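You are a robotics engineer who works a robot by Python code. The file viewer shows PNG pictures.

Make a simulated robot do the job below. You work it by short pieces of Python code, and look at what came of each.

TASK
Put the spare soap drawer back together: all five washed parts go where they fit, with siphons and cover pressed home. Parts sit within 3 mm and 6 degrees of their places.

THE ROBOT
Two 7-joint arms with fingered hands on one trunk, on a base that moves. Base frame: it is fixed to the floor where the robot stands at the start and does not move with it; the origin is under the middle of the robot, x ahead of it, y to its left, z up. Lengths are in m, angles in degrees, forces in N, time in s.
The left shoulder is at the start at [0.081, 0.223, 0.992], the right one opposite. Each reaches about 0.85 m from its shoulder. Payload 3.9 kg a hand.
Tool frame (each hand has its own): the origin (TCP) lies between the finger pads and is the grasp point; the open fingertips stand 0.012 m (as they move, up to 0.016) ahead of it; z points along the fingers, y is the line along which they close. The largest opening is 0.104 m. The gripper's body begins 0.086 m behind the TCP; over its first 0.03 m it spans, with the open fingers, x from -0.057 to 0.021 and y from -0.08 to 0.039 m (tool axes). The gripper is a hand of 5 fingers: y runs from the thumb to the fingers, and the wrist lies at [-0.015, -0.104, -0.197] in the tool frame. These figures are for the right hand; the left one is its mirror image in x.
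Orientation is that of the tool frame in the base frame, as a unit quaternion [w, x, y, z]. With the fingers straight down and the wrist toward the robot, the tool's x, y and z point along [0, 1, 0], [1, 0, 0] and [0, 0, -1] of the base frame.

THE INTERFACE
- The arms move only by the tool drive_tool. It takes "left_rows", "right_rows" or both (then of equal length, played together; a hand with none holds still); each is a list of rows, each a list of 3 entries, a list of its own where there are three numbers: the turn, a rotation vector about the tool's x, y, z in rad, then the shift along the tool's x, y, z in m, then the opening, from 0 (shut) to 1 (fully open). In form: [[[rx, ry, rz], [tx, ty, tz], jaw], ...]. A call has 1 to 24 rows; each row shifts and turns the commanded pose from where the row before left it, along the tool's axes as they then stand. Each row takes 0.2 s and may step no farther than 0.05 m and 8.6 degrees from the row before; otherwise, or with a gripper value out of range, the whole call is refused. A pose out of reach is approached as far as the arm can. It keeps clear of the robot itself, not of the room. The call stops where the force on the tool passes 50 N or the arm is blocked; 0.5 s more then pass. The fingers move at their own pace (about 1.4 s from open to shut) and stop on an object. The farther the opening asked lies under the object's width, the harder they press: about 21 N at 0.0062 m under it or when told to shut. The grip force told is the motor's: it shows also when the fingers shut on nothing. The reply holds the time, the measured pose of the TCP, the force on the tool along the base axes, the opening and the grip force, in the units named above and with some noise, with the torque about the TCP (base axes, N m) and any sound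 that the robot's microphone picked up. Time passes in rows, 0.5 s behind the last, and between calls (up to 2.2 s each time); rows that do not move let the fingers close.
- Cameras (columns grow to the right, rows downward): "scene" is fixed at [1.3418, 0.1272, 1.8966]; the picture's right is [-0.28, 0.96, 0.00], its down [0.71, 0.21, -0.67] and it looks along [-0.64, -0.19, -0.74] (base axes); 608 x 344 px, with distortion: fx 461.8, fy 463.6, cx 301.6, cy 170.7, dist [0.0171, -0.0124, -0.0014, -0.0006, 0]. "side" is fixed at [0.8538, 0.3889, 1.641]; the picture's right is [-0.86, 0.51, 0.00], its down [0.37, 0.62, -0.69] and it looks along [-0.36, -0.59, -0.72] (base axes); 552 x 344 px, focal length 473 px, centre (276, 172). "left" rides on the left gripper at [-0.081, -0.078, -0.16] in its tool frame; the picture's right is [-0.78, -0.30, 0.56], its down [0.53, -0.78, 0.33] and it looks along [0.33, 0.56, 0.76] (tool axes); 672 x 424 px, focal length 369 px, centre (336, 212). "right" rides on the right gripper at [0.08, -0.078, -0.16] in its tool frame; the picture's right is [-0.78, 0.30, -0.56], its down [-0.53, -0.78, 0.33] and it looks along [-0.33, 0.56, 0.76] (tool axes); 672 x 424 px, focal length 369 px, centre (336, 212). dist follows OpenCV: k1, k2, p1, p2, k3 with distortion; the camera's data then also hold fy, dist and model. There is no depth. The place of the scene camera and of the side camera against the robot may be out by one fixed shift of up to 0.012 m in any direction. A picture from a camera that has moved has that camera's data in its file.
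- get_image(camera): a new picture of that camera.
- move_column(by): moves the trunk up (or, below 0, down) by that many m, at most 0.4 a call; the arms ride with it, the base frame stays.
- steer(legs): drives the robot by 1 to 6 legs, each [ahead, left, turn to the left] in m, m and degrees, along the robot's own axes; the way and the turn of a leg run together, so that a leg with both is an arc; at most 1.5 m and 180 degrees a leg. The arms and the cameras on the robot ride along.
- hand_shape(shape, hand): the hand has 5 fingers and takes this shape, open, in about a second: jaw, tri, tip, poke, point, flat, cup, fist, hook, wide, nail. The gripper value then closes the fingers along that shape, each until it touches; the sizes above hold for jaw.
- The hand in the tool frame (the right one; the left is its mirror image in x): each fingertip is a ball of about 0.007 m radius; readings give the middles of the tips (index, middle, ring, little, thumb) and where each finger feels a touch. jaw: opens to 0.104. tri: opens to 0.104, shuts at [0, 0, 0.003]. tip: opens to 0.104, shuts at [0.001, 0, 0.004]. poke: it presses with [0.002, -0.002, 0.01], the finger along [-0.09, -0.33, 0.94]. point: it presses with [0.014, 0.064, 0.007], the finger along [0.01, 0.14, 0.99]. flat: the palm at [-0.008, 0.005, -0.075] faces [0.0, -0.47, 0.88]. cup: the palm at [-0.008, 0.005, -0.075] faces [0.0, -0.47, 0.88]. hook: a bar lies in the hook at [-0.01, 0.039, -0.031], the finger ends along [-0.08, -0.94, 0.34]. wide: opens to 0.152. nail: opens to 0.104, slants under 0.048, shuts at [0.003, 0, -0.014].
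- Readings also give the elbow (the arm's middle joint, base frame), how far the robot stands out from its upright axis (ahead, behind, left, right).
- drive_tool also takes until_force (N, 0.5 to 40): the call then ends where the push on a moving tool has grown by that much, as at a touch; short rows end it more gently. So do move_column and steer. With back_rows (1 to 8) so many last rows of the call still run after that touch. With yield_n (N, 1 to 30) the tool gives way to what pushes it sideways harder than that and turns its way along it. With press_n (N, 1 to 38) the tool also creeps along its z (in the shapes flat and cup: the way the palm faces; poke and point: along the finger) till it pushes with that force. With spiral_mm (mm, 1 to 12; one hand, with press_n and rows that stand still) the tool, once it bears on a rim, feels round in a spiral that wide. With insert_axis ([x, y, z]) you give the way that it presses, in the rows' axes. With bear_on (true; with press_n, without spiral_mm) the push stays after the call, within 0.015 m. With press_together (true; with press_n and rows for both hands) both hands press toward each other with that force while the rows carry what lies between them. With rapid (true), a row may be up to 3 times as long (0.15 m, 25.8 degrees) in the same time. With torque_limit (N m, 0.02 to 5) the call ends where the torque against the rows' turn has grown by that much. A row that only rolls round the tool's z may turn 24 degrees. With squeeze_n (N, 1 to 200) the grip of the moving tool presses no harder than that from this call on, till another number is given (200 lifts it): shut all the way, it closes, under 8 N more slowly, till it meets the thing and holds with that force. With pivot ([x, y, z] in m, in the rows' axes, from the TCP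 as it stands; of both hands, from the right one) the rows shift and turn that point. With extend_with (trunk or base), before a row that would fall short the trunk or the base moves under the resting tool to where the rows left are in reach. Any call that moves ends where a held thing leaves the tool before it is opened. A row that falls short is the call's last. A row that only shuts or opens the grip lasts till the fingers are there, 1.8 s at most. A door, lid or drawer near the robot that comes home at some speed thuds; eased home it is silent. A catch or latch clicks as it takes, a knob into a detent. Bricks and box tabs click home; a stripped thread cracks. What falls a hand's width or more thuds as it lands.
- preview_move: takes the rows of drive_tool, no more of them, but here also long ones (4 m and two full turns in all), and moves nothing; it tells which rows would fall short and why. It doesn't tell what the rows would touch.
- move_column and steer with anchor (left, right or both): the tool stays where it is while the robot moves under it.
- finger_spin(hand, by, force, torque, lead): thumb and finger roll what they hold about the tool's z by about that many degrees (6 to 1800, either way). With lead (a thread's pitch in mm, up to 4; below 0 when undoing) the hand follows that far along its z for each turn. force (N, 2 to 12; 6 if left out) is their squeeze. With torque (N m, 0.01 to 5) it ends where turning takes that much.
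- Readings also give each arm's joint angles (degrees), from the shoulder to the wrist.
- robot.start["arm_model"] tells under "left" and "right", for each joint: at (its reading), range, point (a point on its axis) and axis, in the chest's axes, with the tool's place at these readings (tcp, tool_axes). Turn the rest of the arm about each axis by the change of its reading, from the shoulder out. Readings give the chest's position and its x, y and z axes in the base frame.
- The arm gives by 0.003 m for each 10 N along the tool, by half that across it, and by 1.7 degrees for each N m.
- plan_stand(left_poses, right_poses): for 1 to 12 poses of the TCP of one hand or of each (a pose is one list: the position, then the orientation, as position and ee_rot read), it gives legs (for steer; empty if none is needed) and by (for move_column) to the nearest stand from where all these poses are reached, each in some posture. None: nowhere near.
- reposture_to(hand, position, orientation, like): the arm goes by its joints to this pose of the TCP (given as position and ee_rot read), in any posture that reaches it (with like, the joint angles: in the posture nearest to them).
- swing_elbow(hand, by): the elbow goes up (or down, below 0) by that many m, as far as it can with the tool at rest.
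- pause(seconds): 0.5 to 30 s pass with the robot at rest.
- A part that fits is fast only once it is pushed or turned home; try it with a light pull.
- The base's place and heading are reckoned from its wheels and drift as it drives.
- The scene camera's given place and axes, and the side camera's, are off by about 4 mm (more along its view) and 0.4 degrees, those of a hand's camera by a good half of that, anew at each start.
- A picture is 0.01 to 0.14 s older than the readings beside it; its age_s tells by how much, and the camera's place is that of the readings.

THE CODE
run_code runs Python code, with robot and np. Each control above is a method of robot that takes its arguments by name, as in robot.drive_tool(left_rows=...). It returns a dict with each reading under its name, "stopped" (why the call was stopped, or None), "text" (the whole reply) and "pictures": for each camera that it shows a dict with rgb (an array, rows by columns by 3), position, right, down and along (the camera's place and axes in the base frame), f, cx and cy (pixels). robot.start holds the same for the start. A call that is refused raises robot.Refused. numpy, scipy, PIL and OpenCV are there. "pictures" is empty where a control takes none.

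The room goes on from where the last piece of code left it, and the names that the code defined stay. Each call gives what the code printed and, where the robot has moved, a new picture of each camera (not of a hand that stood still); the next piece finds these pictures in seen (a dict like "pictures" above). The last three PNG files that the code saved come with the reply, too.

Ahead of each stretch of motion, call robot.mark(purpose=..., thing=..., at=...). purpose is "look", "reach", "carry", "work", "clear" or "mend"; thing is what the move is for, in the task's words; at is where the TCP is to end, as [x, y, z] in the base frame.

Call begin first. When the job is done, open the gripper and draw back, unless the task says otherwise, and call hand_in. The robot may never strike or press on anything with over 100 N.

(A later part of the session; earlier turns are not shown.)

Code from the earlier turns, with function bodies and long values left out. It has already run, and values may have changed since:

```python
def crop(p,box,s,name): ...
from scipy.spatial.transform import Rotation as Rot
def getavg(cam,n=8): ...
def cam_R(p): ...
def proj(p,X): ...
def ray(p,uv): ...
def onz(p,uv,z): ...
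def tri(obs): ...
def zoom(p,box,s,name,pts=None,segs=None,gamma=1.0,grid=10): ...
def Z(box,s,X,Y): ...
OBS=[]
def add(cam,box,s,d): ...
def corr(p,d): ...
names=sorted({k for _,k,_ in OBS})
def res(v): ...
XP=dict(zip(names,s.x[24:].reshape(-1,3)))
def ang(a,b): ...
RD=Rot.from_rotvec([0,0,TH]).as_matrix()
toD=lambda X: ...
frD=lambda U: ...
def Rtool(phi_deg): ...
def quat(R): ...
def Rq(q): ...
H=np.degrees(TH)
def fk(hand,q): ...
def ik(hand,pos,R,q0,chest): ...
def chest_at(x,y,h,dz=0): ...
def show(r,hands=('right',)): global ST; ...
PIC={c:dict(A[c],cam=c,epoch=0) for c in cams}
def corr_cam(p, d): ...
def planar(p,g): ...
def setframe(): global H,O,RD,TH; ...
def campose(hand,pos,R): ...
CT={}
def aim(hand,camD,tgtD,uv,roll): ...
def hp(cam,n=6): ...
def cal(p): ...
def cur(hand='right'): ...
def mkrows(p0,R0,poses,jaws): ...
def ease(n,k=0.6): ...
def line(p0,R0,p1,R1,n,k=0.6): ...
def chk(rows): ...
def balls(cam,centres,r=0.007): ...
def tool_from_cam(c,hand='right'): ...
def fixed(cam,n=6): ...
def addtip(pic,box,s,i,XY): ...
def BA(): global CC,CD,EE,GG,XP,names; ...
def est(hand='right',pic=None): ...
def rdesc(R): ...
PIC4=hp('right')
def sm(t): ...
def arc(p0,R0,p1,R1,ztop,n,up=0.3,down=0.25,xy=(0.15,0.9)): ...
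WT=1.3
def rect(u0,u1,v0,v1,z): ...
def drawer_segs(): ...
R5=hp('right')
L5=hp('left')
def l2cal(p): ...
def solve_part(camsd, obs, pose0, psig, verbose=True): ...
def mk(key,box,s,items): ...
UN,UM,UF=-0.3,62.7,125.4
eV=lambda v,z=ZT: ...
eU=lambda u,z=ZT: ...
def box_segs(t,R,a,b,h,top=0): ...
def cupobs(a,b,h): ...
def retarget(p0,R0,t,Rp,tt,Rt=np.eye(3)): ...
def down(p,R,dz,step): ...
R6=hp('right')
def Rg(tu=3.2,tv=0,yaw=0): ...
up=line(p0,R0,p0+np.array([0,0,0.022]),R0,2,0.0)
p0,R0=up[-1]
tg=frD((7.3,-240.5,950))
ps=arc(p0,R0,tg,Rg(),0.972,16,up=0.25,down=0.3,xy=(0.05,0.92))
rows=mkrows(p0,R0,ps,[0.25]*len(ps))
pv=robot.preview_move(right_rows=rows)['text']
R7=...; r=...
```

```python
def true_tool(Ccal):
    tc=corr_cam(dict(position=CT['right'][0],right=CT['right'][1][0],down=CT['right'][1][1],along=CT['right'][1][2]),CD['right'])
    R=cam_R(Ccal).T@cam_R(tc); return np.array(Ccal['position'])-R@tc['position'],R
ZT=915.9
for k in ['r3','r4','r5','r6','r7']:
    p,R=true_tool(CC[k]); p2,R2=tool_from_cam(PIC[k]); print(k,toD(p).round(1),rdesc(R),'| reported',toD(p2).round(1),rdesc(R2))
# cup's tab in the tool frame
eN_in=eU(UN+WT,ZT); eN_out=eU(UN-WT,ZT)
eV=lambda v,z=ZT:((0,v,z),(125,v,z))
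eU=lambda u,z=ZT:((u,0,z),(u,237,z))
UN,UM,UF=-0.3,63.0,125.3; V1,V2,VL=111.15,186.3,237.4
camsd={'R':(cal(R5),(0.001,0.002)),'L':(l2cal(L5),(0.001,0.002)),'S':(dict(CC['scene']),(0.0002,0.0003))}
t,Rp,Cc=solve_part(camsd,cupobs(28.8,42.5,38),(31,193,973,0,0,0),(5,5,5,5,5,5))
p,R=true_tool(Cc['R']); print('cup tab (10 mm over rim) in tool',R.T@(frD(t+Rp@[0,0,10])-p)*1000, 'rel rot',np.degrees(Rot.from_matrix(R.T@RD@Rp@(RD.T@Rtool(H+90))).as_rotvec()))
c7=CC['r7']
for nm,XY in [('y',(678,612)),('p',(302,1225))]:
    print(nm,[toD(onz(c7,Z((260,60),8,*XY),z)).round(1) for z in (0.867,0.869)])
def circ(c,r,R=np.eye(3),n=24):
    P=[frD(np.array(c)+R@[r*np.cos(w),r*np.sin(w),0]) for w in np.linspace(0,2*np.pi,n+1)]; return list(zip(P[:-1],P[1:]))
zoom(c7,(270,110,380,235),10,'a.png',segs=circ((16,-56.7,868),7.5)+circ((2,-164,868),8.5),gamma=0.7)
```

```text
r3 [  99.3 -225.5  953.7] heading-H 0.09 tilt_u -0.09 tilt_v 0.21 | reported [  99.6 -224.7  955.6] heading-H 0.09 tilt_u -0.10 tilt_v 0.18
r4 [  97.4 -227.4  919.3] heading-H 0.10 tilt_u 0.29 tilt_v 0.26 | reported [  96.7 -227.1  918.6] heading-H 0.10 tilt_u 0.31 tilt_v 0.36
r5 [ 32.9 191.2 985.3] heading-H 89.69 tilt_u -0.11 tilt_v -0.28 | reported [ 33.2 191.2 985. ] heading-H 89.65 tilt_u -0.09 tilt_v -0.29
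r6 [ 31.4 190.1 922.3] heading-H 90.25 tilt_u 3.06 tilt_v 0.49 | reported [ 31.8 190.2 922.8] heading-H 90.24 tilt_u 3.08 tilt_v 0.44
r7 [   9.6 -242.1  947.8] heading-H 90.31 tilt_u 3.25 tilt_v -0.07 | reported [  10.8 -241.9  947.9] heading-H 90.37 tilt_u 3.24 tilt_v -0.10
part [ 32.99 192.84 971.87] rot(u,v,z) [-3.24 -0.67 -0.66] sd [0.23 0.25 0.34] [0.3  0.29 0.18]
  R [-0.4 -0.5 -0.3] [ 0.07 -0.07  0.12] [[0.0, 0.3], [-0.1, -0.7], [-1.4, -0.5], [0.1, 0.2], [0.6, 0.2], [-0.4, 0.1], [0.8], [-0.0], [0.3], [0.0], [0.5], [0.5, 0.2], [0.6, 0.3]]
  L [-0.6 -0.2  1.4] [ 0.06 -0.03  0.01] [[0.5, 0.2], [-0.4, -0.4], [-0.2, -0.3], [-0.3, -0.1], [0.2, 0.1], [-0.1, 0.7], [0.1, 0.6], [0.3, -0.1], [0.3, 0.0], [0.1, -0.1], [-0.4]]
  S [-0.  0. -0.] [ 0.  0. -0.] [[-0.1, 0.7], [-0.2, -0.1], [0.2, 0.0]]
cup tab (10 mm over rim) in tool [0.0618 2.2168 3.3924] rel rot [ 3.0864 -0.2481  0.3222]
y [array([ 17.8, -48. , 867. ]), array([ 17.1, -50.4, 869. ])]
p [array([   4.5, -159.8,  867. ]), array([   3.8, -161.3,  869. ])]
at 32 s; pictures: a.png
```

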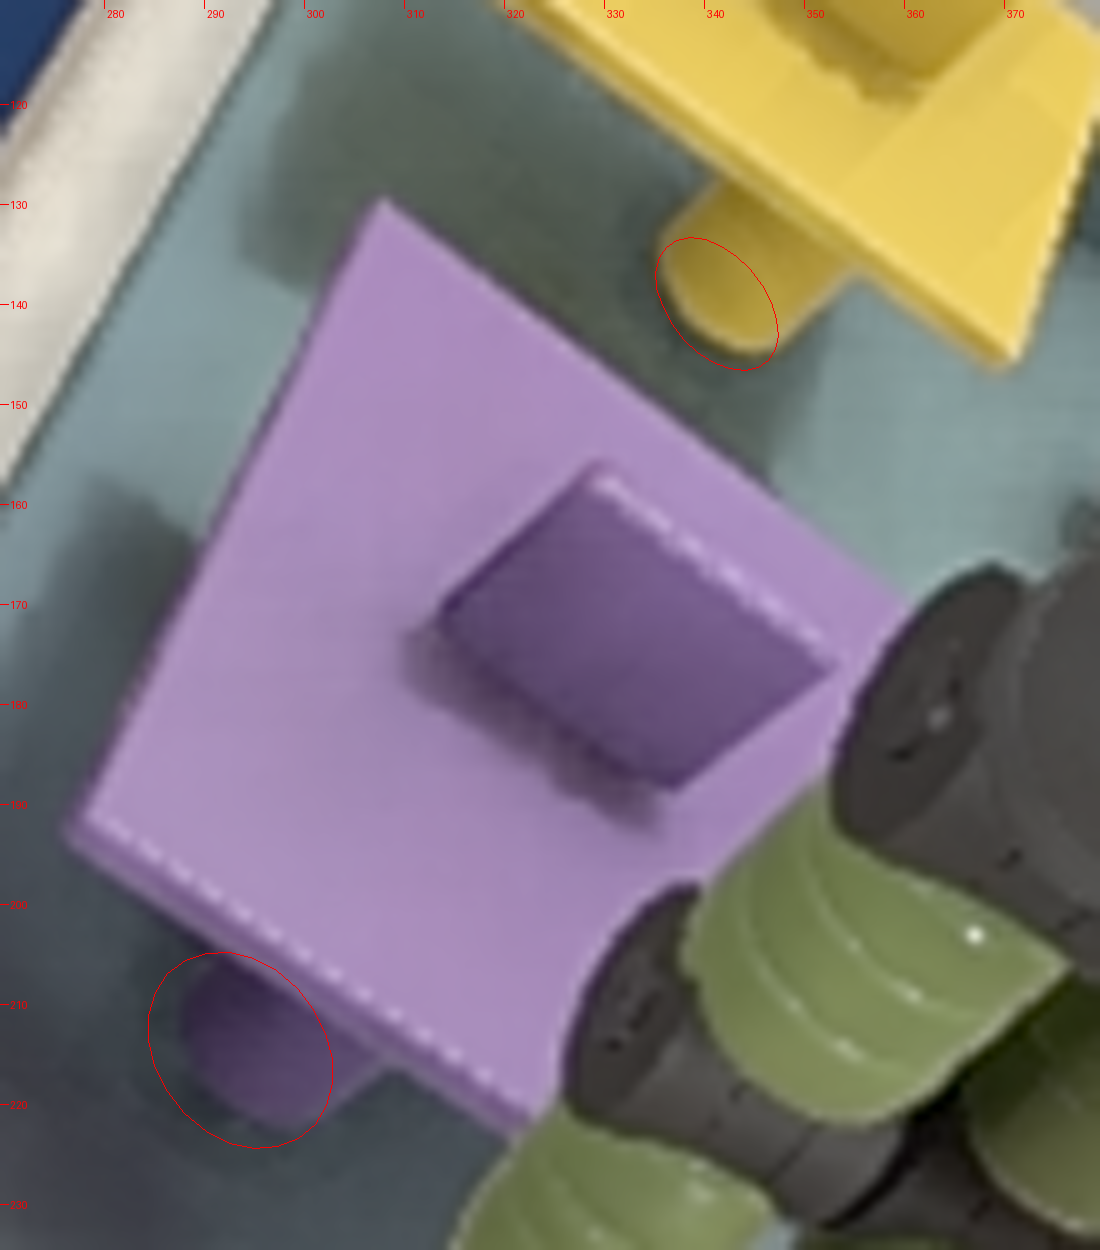

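```python
p0,R0=true_tool(CC['r7'])
tg=frD((7.3,-241.8,924.5))
rows=mkrows(p0,R0,line(p0,R0,tg,Rg(3.2,0,0.2),4),[0.25,0.22,0.2,0.18])+[[[0,0,0],[0,0,0],0.0]]
robot.mark(purpose='reach',thing='divider',at=[float(x) for x in tg])
r=robot.drive_tool(right_rows=rows); show(r); print(r.get('right_touch'))
R8=hp('right'); p0,R0=est(pic=R8); print(toD(p0),rdesc(R0))
zoom(cal(R8),(200,170,400,370),6,'a.png',pts=np.array(list(XP.values())),gamma=0.7)
```

```text
t 34.0 stopped None
right pos [   6.6 -239.4  926. ] F [0.7, 0.4, -0.5] M [0.01, -0.05, 0.03] w 0.0001 grip 21.1 q [88.7, 81.0, -48.4, 90.4, 128.9, -104.5, -66.9]
[[0.009, 0.0008, 0.0033], [-0.008, 0.0007, 0.0043], None, None, [0.0001, -0.0018, 0.0035]]
[   6.9459 -240.301   925.454 ] heading-H 90.34 tilt_u 3.34 tilt_v -0.05
at 34 s; pictures: scene, right, side, a.png
```

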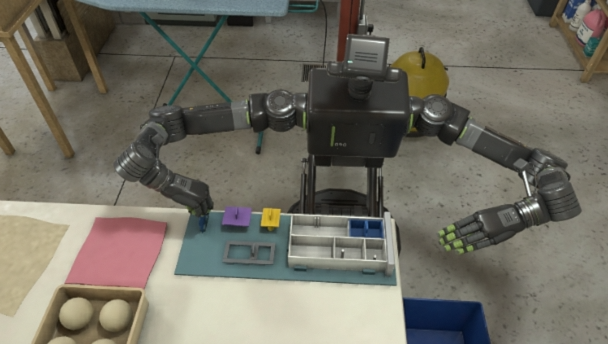

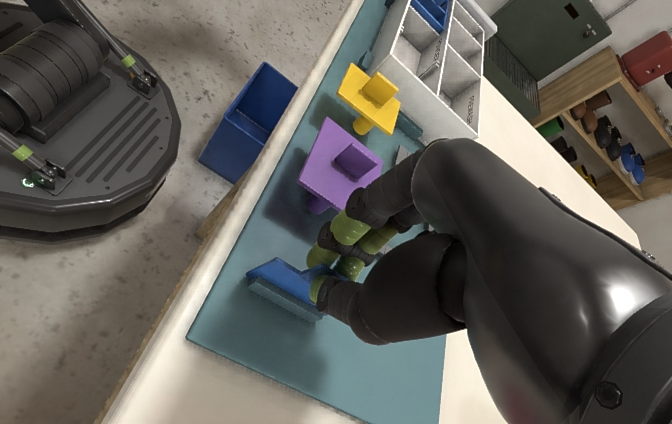

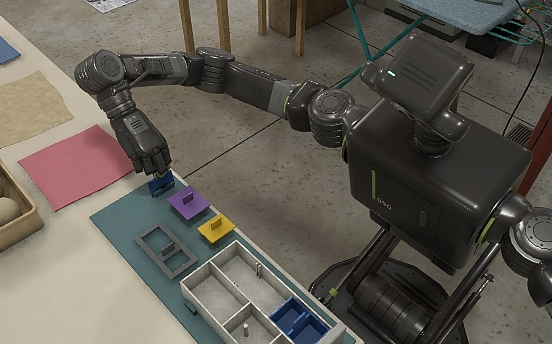

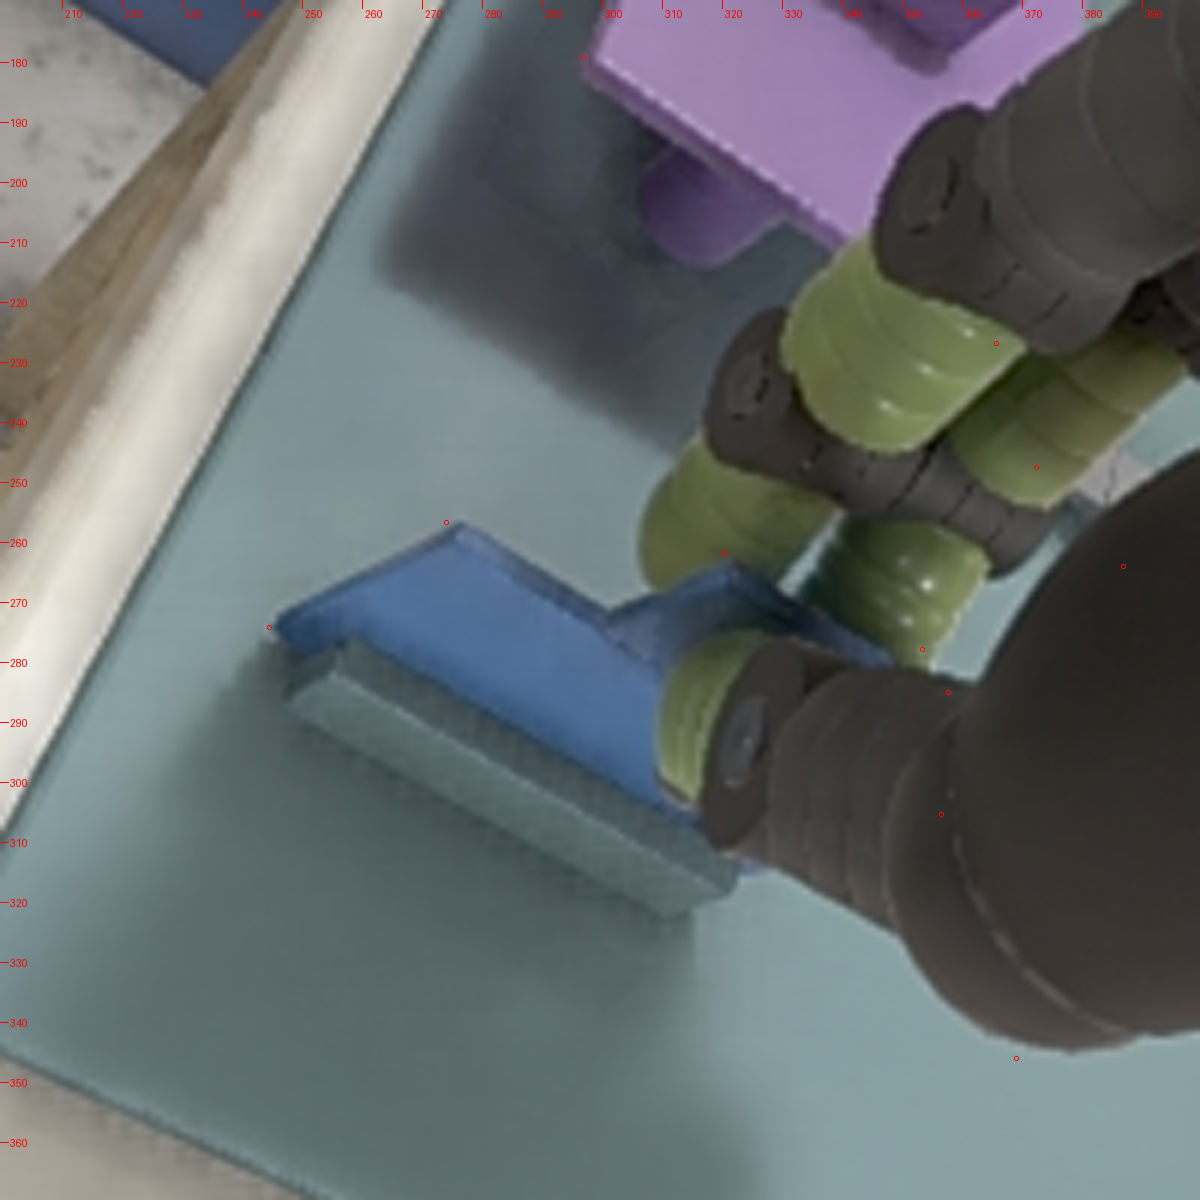

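```python
tg=frD((30.7,63.8,977))
ps=arc(p0,R0,tg,Rg(3.2,0,0),0.998,18,up=0.33,down=0.22,xy=(0.22,0.9))
rows=mkrows(p0,R0,ps,[0]*len(ps)); print(chk(rows)); print(np.array([toD(p) for p,_ in ps]).round().tolist())
pv=robot.preview_move(right_rows=rows)['text']; print(pv)
if pv.startswith('every row'):
    robot.mark(purpose='carry',thing='divider',at=[float(x) for x in frD((30.7,63.8,928))])
    r=robot.drive_tool(right_rows=rows); show(r); print(r.get('right_touch'))
    R9=hp('right'); L9=hp('left'); S9=fixed('scene'); D9=fixed('side')
    def rib_segs():
        s=[]
        for v in (60.9,68.05): s+=rect(1,6.3,v-1.3,v+1.3,912.2)+rect(56.4,61.7,v-1.3,v+1.3,912.2)
        return [(frD(a),frD(b)) for a,b in s]
    zoom(cal(R9),(170,190,400,424),6,'a.png',segs=drawer_segs()+rib_segs(),gamma=0.7)
    zoom(l2cal(L9),(440,50,590,200),9,'b.png',segs=drawer_segs()+rib_segs(),gamma=1.0)
    zoom(D9,(205,220,295,310),14,'c.png',segs=drawer_segs()+rib_segs(),gamma=0.7)
```

```text
(np.float64(0.0341), np.float64(0.0))
[[7.0, -240.0, 931.0], [7.0, -240.0, 945.0], [7.0, -240.0, 962.0], [7.0, -240.0, 980.0], [8.0, -229.0, 993.0], [9.0, -211.0, 998.0], [11.0, -186.0, 998.0], [13.0, -157.0, 998.0], [16.0, -125.0, 998.0], [19.0, -91.0, 998.0], [21.0, -57.0, 998.0], [24.0, -24.0, 998.0], [26.0, 5.0, 998.0], [28.0, 31.0, 998.0], [30.0, 50.0, 995.0], [31.0, 62.0, 988.0], [31.0, 64.0, 980.0], [31.0, 64.0, 977.0]]
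every row is in reach
right fingertips at the last pose, as now bent (base frame): [[0.657, -0.011, 0.973], [0.674, -0.008, 0.973], [0.694, -0.019, 1.034], [0.705, -0.018, 1.04], [0.669, -0.021, 0.974]]
t 38.2 stopped None
right pos [ 29.8  66.1 977.3] F [0.1, -0.5, -0.2] M [-0.04, 0.0, 0.03] w 0.0001 grip 21.3 q [105.5, 45.1, -55.9, 107.0, 117.0, -85.3, -19.8]
[[0.009, 0.0018, 0.0035], [-0.0078, 0.0015, 0.005], None, None, [-0.0002, -0.0022, 0.0027]]
at 38 s; pictures: scene, right, side, a.png, b.png, c.png
```

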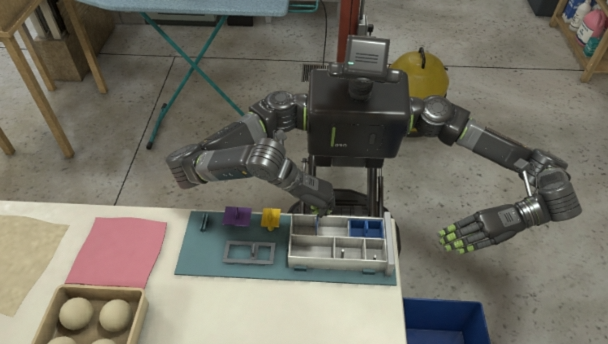

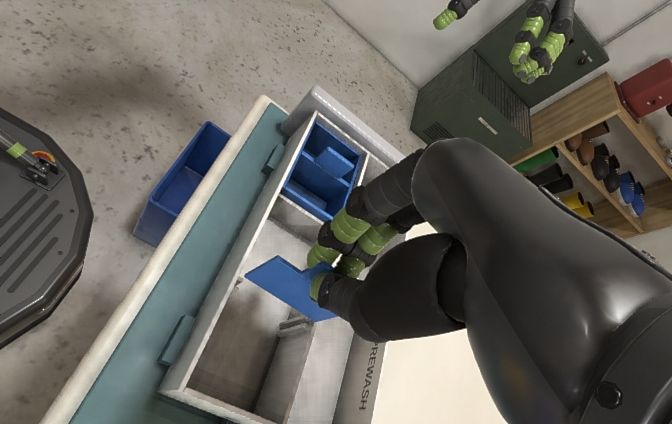

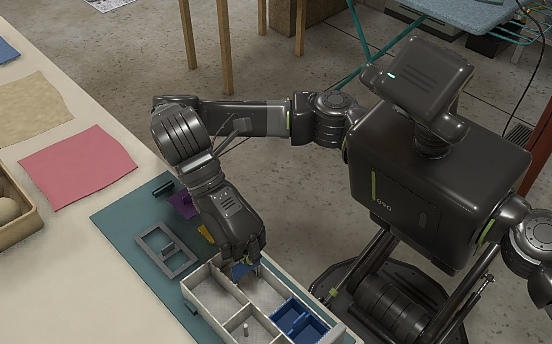

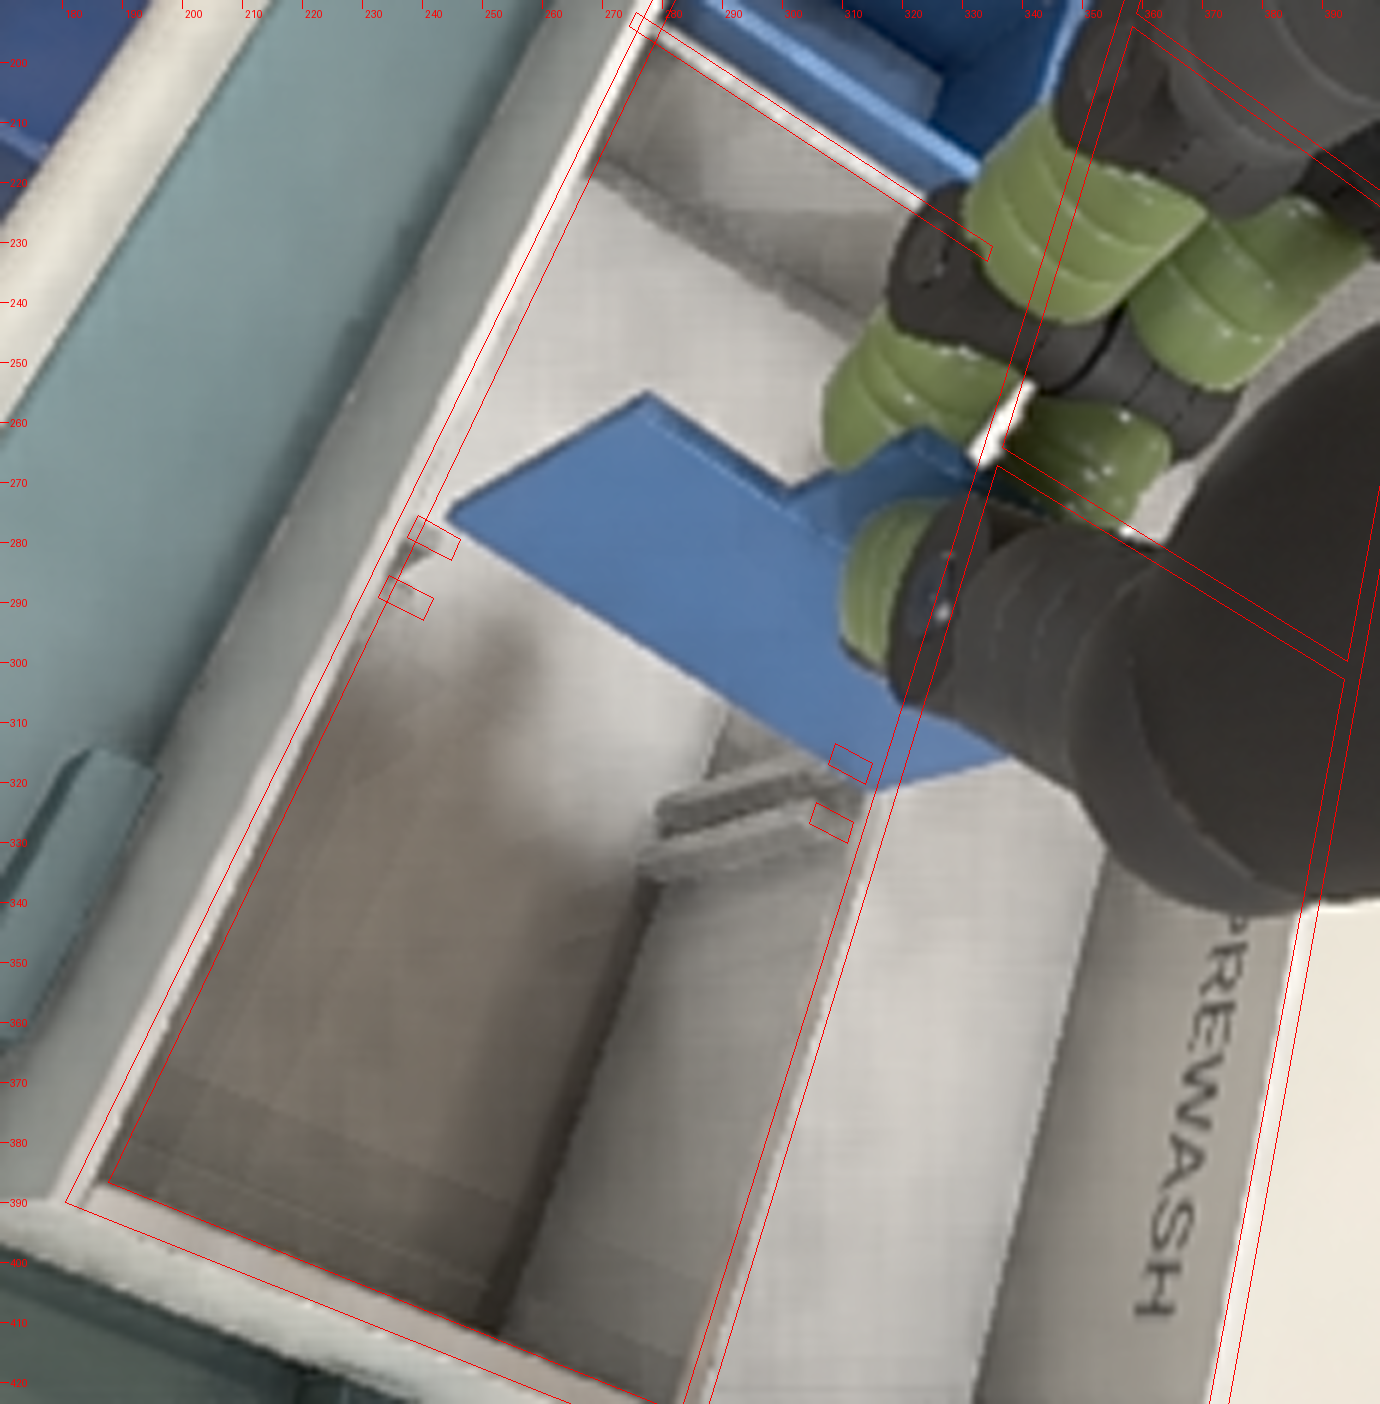

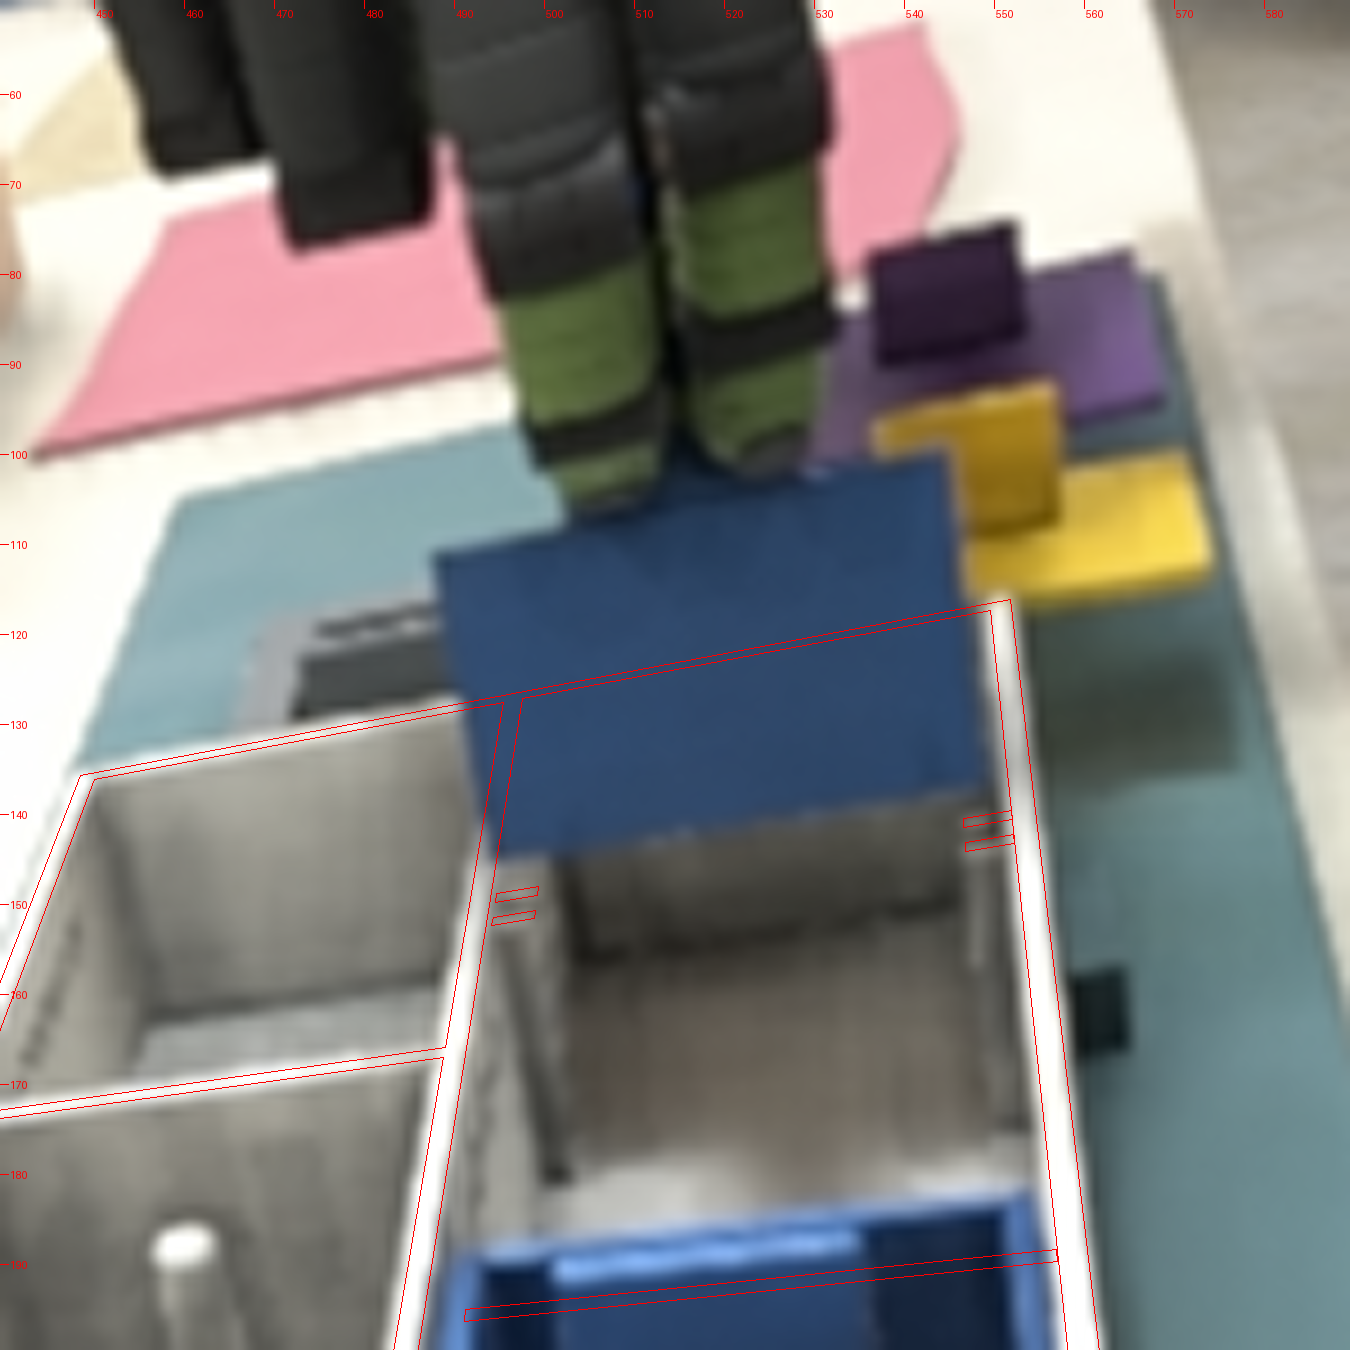

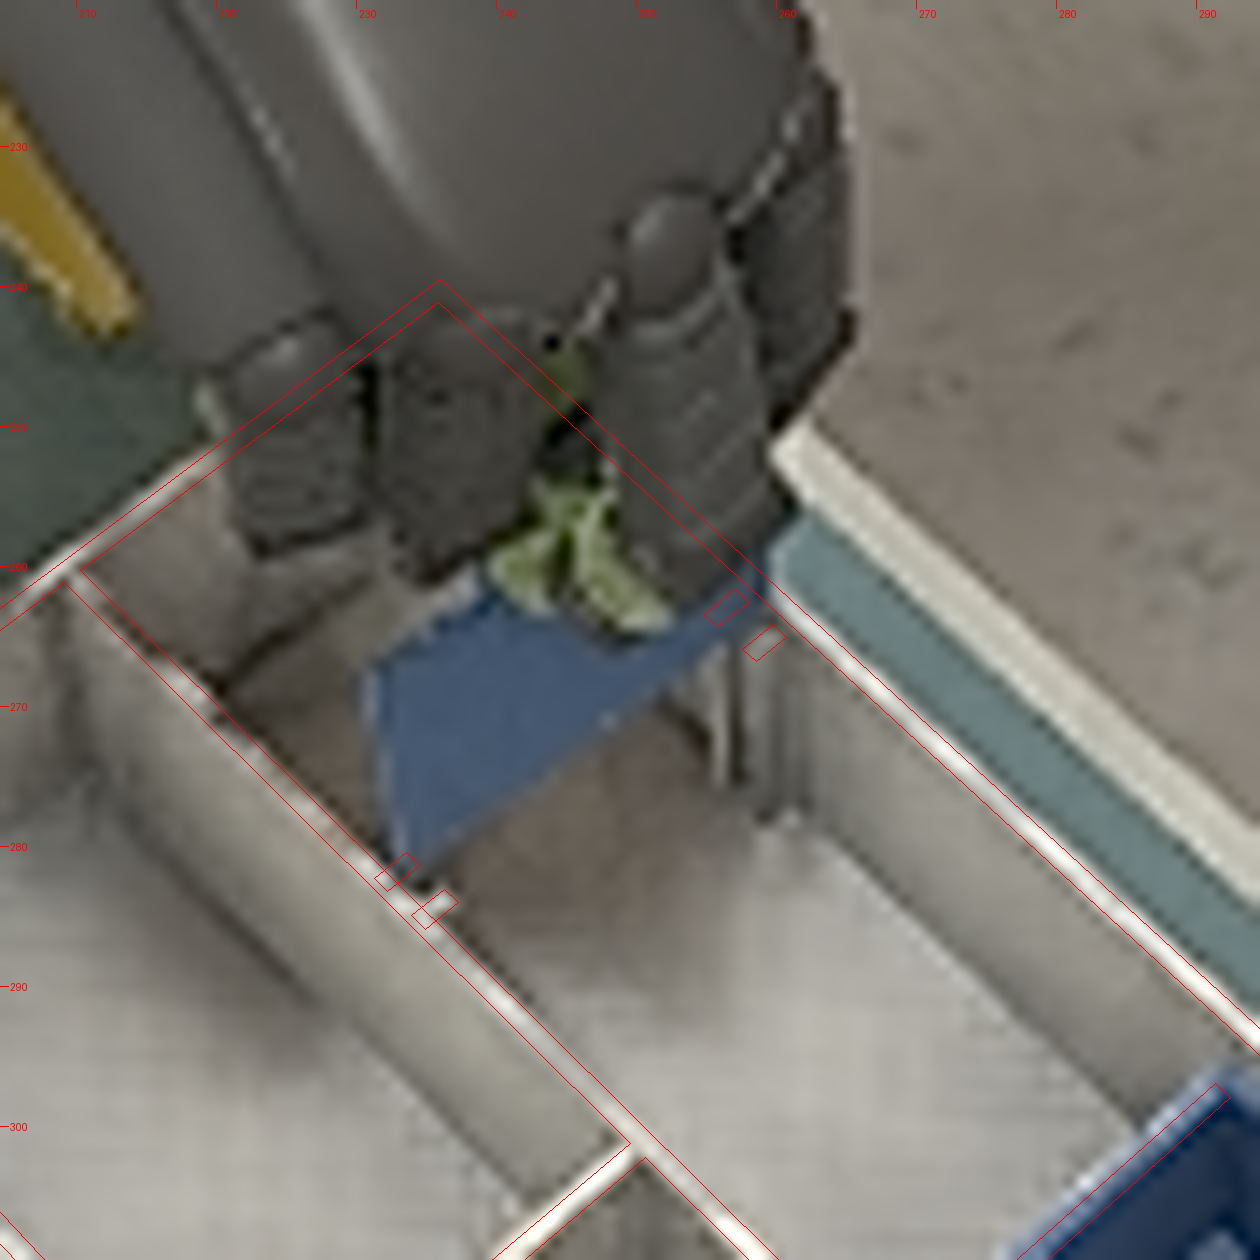

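```python
zoom(cal(R9),(155,255,345,424),8,'a.png',gamma=1.2)
zoom(cal(R9),(265,90,405,240),8,'b.png',gamma=1.0)
```

```text
at 38 s; pictures: a.png, b.png
```

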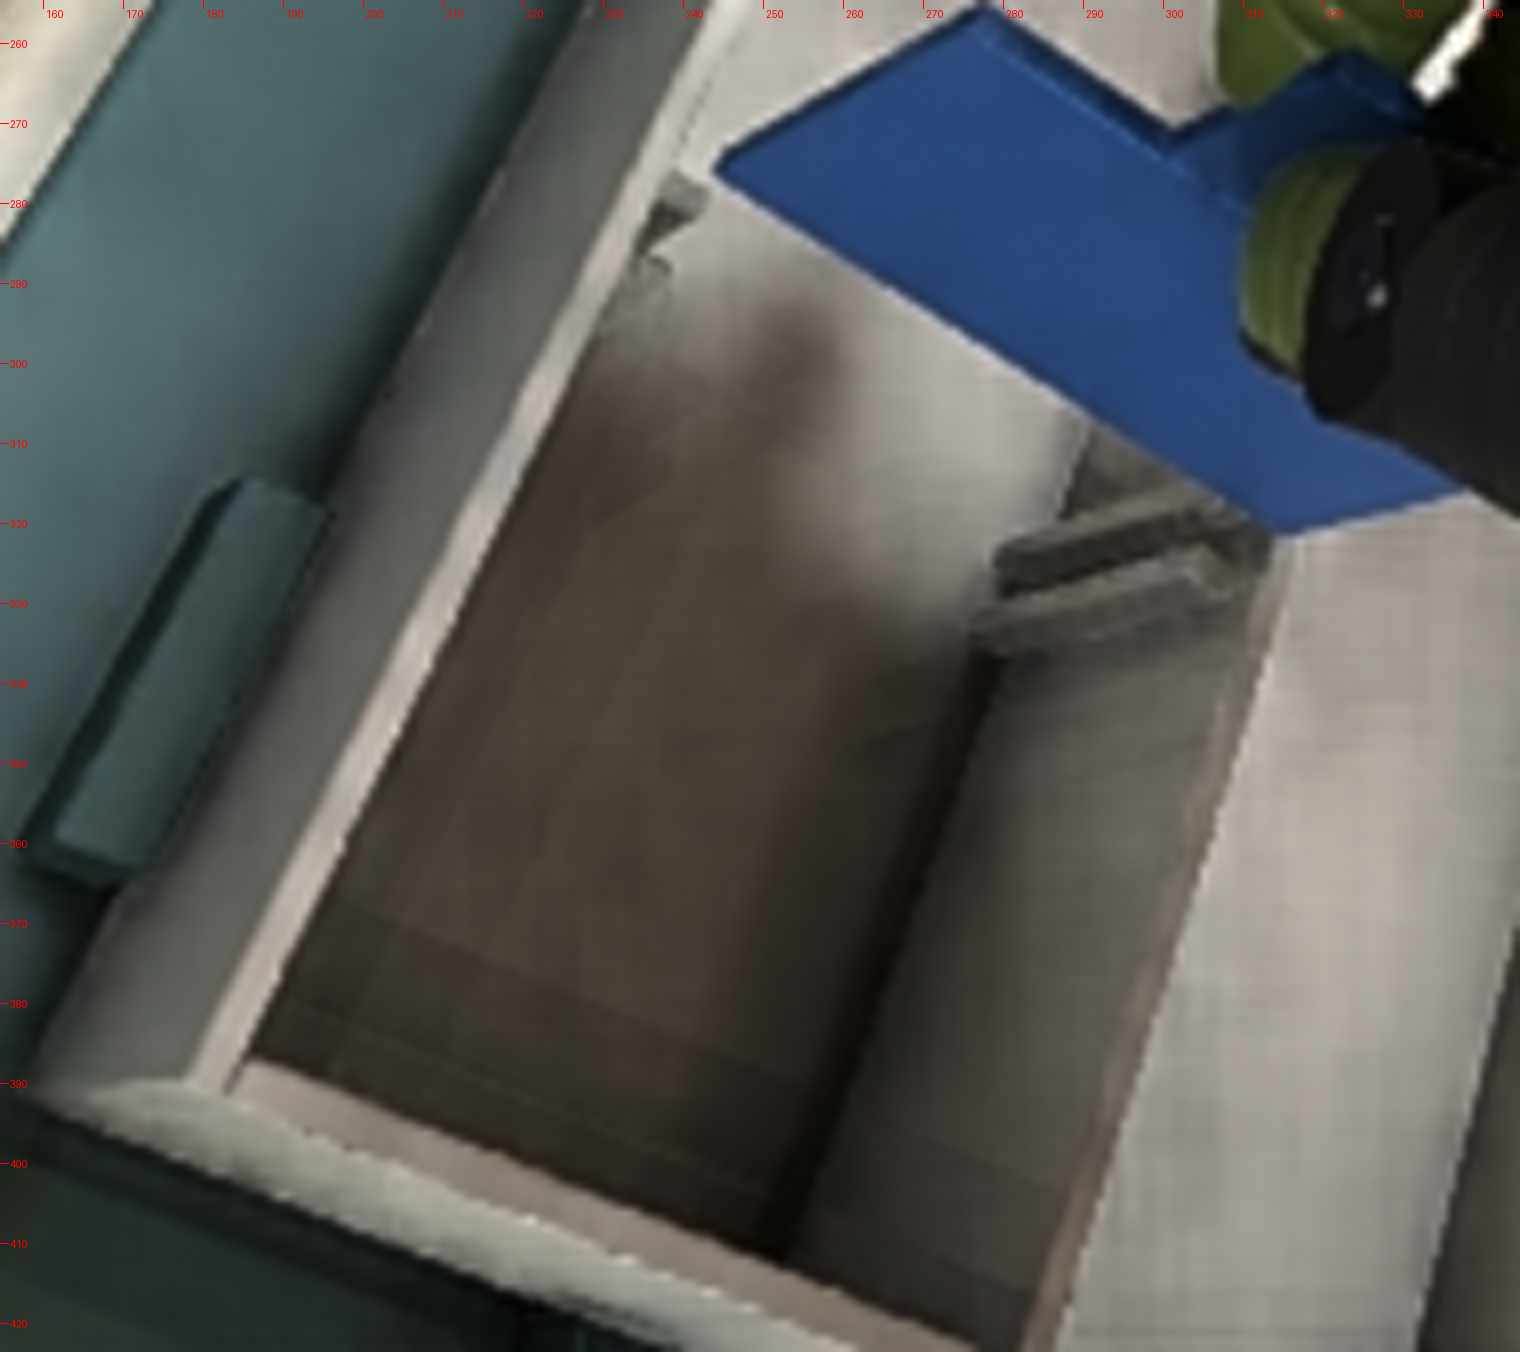

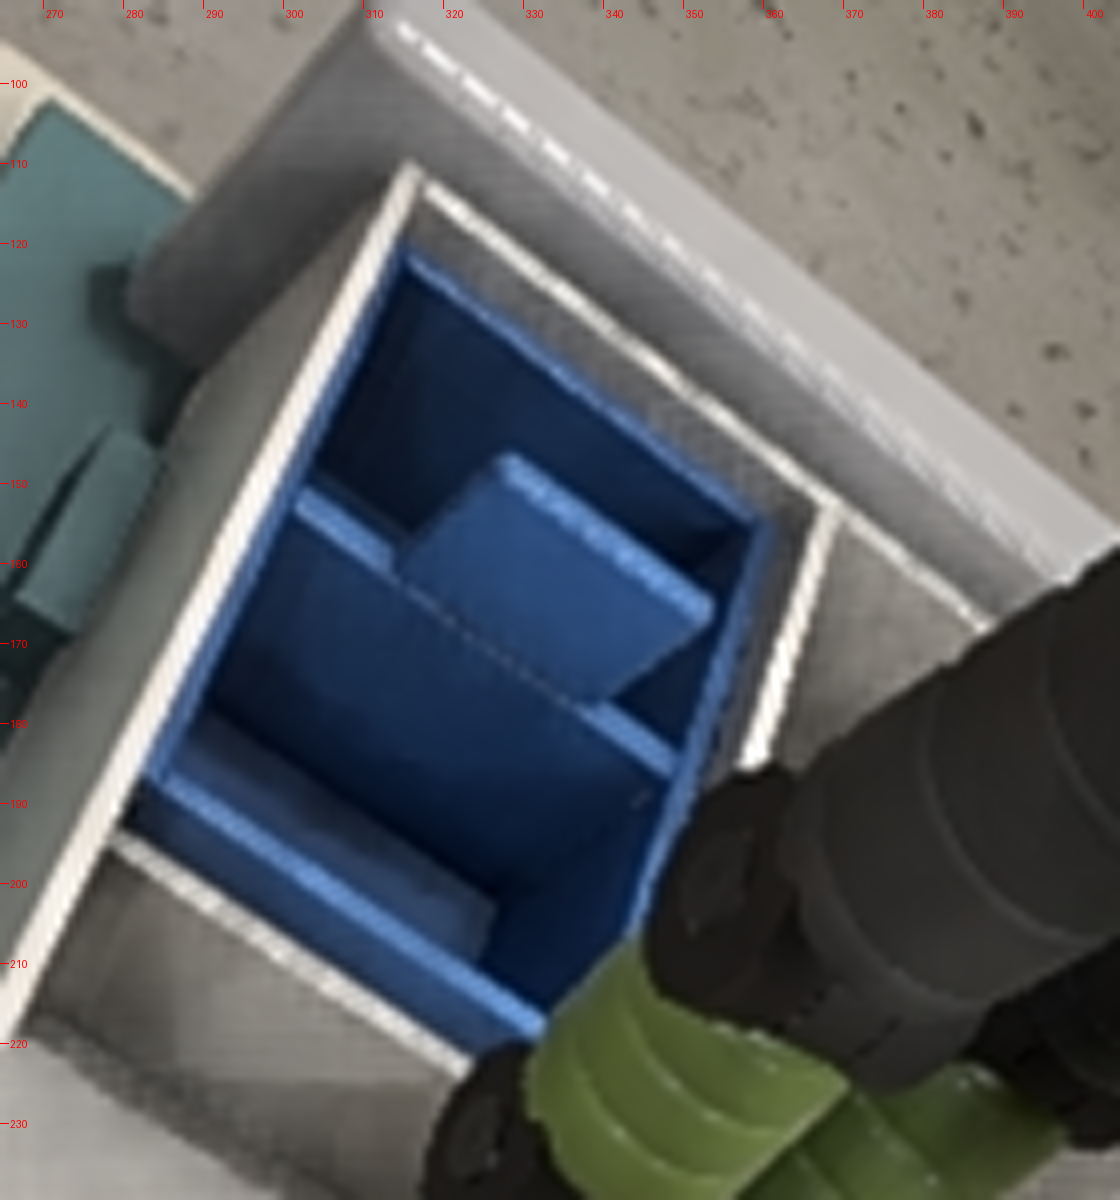

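```python
def divobs(a,h,th):
    o=mk('R',(155,255),8,[('D',(UN+WT,WT,ZT),(246,1057)),('D',(UN-WT,-WT,ZT),(186,1080)),('D',eU(UN+WT),(590,325)),('D',eU(UN-WT),(600,240)),('D',eV(WT),(900,1312)),('D',eU(UM+WT),(1060,1335)),('D',eU(UM+WT),(1275,650)),('D',eU(UM-WT),(1022,1340)),
       ('D',(3.7,68.05,912.2),(683,192),0.7),('D',(58.6,61,912.2),(1218,575),0.7),
       ('P',(-a,-th,0),(711,173)),('P',(a,-th,0),(1285,538)),('P',(-a,-th,h),(975,30)),('P',((a,-th,0),(a,-th,h)),(1465,492))])
    o+=mk('R',(265,90),8,[('D',(UN,VL,ZT),(412,175)),('D',(UM,VL,ZT),(833,503))])
    o+=mk('R',(170,190),6,[('D',eU(UF-WT),(1295,915)),('D',eU(UF-WT),(1207,1400)),('P',(-a,th,h),(649,391))])
    o+=mk('L',(440,50),9,[('P',(a,0,h),(431,555)),('P',(-a,0,h),(950,448)),('P',(a,th,0),(491,862)),('P',(-a,th,0),(986,787)),('D',(UF,0,ZT),(85,777)),('D',(UM,V1,ZT),(450,1052)),('D',(94.1,133.1,905),(184,1245)),('D',(UN,0,ZT),(1000,600)),('D',eU(UN),(1082,1300))])
    o+=mk('D',(205,220),14,[('P',(a,0,h),(365,672),0.6),('P',(a,th,0),(408,885),0.6),('P',((a,th,0),(-a,th,0)),(700,655),0.6)])
    return o
camsd={'R':(cal(R9),(0.001,0.002)),'L':(l2cal(L9),(0.001,0.002)),'D':(D9,(0.0002,0.0003))}
for a,h,th in [(29,43,1.4),(29.3,42.5,1.4),(28.8,43.5,1.4)]:
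    t,Rp,Cc=solve_part(camsd,divobs(a,h,th),(31,65,919,0,0,0),(5,5,5,5,5,5))
p,R=true_tool(Cc['R']); print(toD(p),rdesc(R))
```

```text
part [ 31.84  66.58 920.03] rot(u,v,z) [ 1.02  1.16 -3.31] sd [0.21 0.25 0.35] [0.44 0.27 0.35]
  R [0.8 0.7 0.9] [ 0.01 -0.03 -0.06] [[-0.1, -0.5], [0.2, 0.0], [-0.7], [0.0], [-0.5], [-0.2], [0.3], [-0.6], [0.3, -0.1], [-0.5, -0.8], [-0.0, 0.0], [0.3, -0.0], [-0.7, 0.1], [-0.5], [0.0, -0.1], [0.1, 0.1], [0.4], [0.8], [0.1, -0.5]]
  L [ 0.2 -0.1  0.7] [ 0.01 -0.04 -0.01] [[0.0, 0.2], [-0.2, -0.1], [-0.1, 0.3], [0.4, -0.3], [0.1, -0.1], [0.1, -0.3], [0.4, -0.0], [-0.1, 0.4], [-0.4]]
  D [ 0.1  0.  -0. ] [ 0.   -0.01  0.  ] [[0.6, 0.7], [0.2, -0.5], [-0.6]]
part [ 31.87  66.55 920.39] rot(u,v,z) [ 0.84  1.42 -3.05] sd [0.27 0.26 0.39] [0.48 0.35 0.39]
  R [0.8 0.7 0.9] [ 0.02 -0.04 -0.05] [[-0.1, -0.5], [0.2, 0.1], [-0.7], [0.0], [-0.5], [-0.2], [0.3], [-0.6], [0.3, -0.0], [-0.5, -0.8], [-0.2, -0.1], [1.0, 0.1], [-0.8, 0.1], [-0.7], [0.1, -0.1], [0.1, 0.1], [0.4], [0.8], [0.0, -0.6]]
  L [ 0.1 -0.1  0.6] [ 0.02 -0.04  0.  ] [[-0.3, 0.6], [-0.1, -0.1], [-0.4, 0.2], [0.7, -0.8], [0.2, -0.1], [0.2, -0.3], [0.5, -0.0], [0.0, 0.4], [-0.4]]
  D [ 0.  0. -0.] [ 0. -0.  0.] [[0.5, 1.1], [0.1, -0.4], [-0.5]]
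part [ 31.87  66.61 919.77] rot(u,v,z) [ 1.13  0.97 -3.36] sd [0.2  0.26 0.34] [0.48 0.27 0.34]
  R [0.9 0.8 1. ] [ 0.   -0.02 -0.07] [[-0.2, -0.5], [0.1, 0.0], [-0.6], [0.1], [-0.5], [-0.2], [0.3], [-0.6], [0.3, -0.1], [-0.5, -0.8], [0.1, 0.3], [0.0, -0.1], [-0.5, 0.2], [-0.3], [0.0, -0.2], [0.1, 0.1], [0.3], [0.7], [0.3, -0.5]]
  L [ 0.2 -0.1  0.7] [ 0.01 -0.03 -0.03] [[0.2, -0.2], [-0.4, -0.2], [0.0, 0.4], [0.1, 0.1], [0.1, -0.1], [0.1, -0.3], [0.4, 0.0], [-0.1, 0.4], [-0.4]]
  D [0.1 0.  0. ] [ 0.   -0.01  0.  ] [[0.7, 0.5], [0.2, -0.5], [-0.7]]
[ 31.5345  64.8761 977.1649] heading-H 89.74 tilt_u 2.99 tilt_v 0.03
at 38 s; pictures: none, as the robot has not moved
```

```python
a,h,th=28.9,43.2,1.4
t,Rp,Cc=solve_part(camsd,divobs(a,h,th),(31,65,919,0,0,0),(5,5,5,5,5,5),verbose=False)
p0,R0=true_tool(Cc['R'])
p1,R1=retarget(p0,R0,t,Rp,(31.35,64.4,915.0))
ps=line(p0,R0,p1,R1,3,0.3)
rows=mkrows(p0,R0,ps,[0]*len(ps)); print(toD(p1),rdesc(R1))
robot.mark(purpose='carry',thing='divider',at=[float(x) for x in p1-[0,0,0.045]])
r=robot.drive_tool(right_rows=rows,until_force=3); show(r)
R10=hp('right'); L10=hp('left'); D10=fixed('side')
zoom(cal(R10),(155,245,345,424),8,'a.png',gamma=1.0)
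zoom(cal(R10),(265,80,405,230),8,'b.png',gamma=1.0)
zoom(l2cal(L10),(440,50,590,200),9,'c.png',gamma=1.0)
```

```text
[ 30.0131  63.6961 972.2957] heading-H 93.13 tilt_u 1.94 tilt_v -0.91
t 39.9 stopped None
right pos [ 27.5  63.1 973.3] F [0.1, -0.1, 0.0] M [0.0, 0.02, 0.0] w 0.0001 grip 21.2 q [105.3, 45.0, -57.0, 106.9, 117.6, -85.9, -23.7]
at 40 s; pictures: scene, right, side, a.png, b.png, c.png
```

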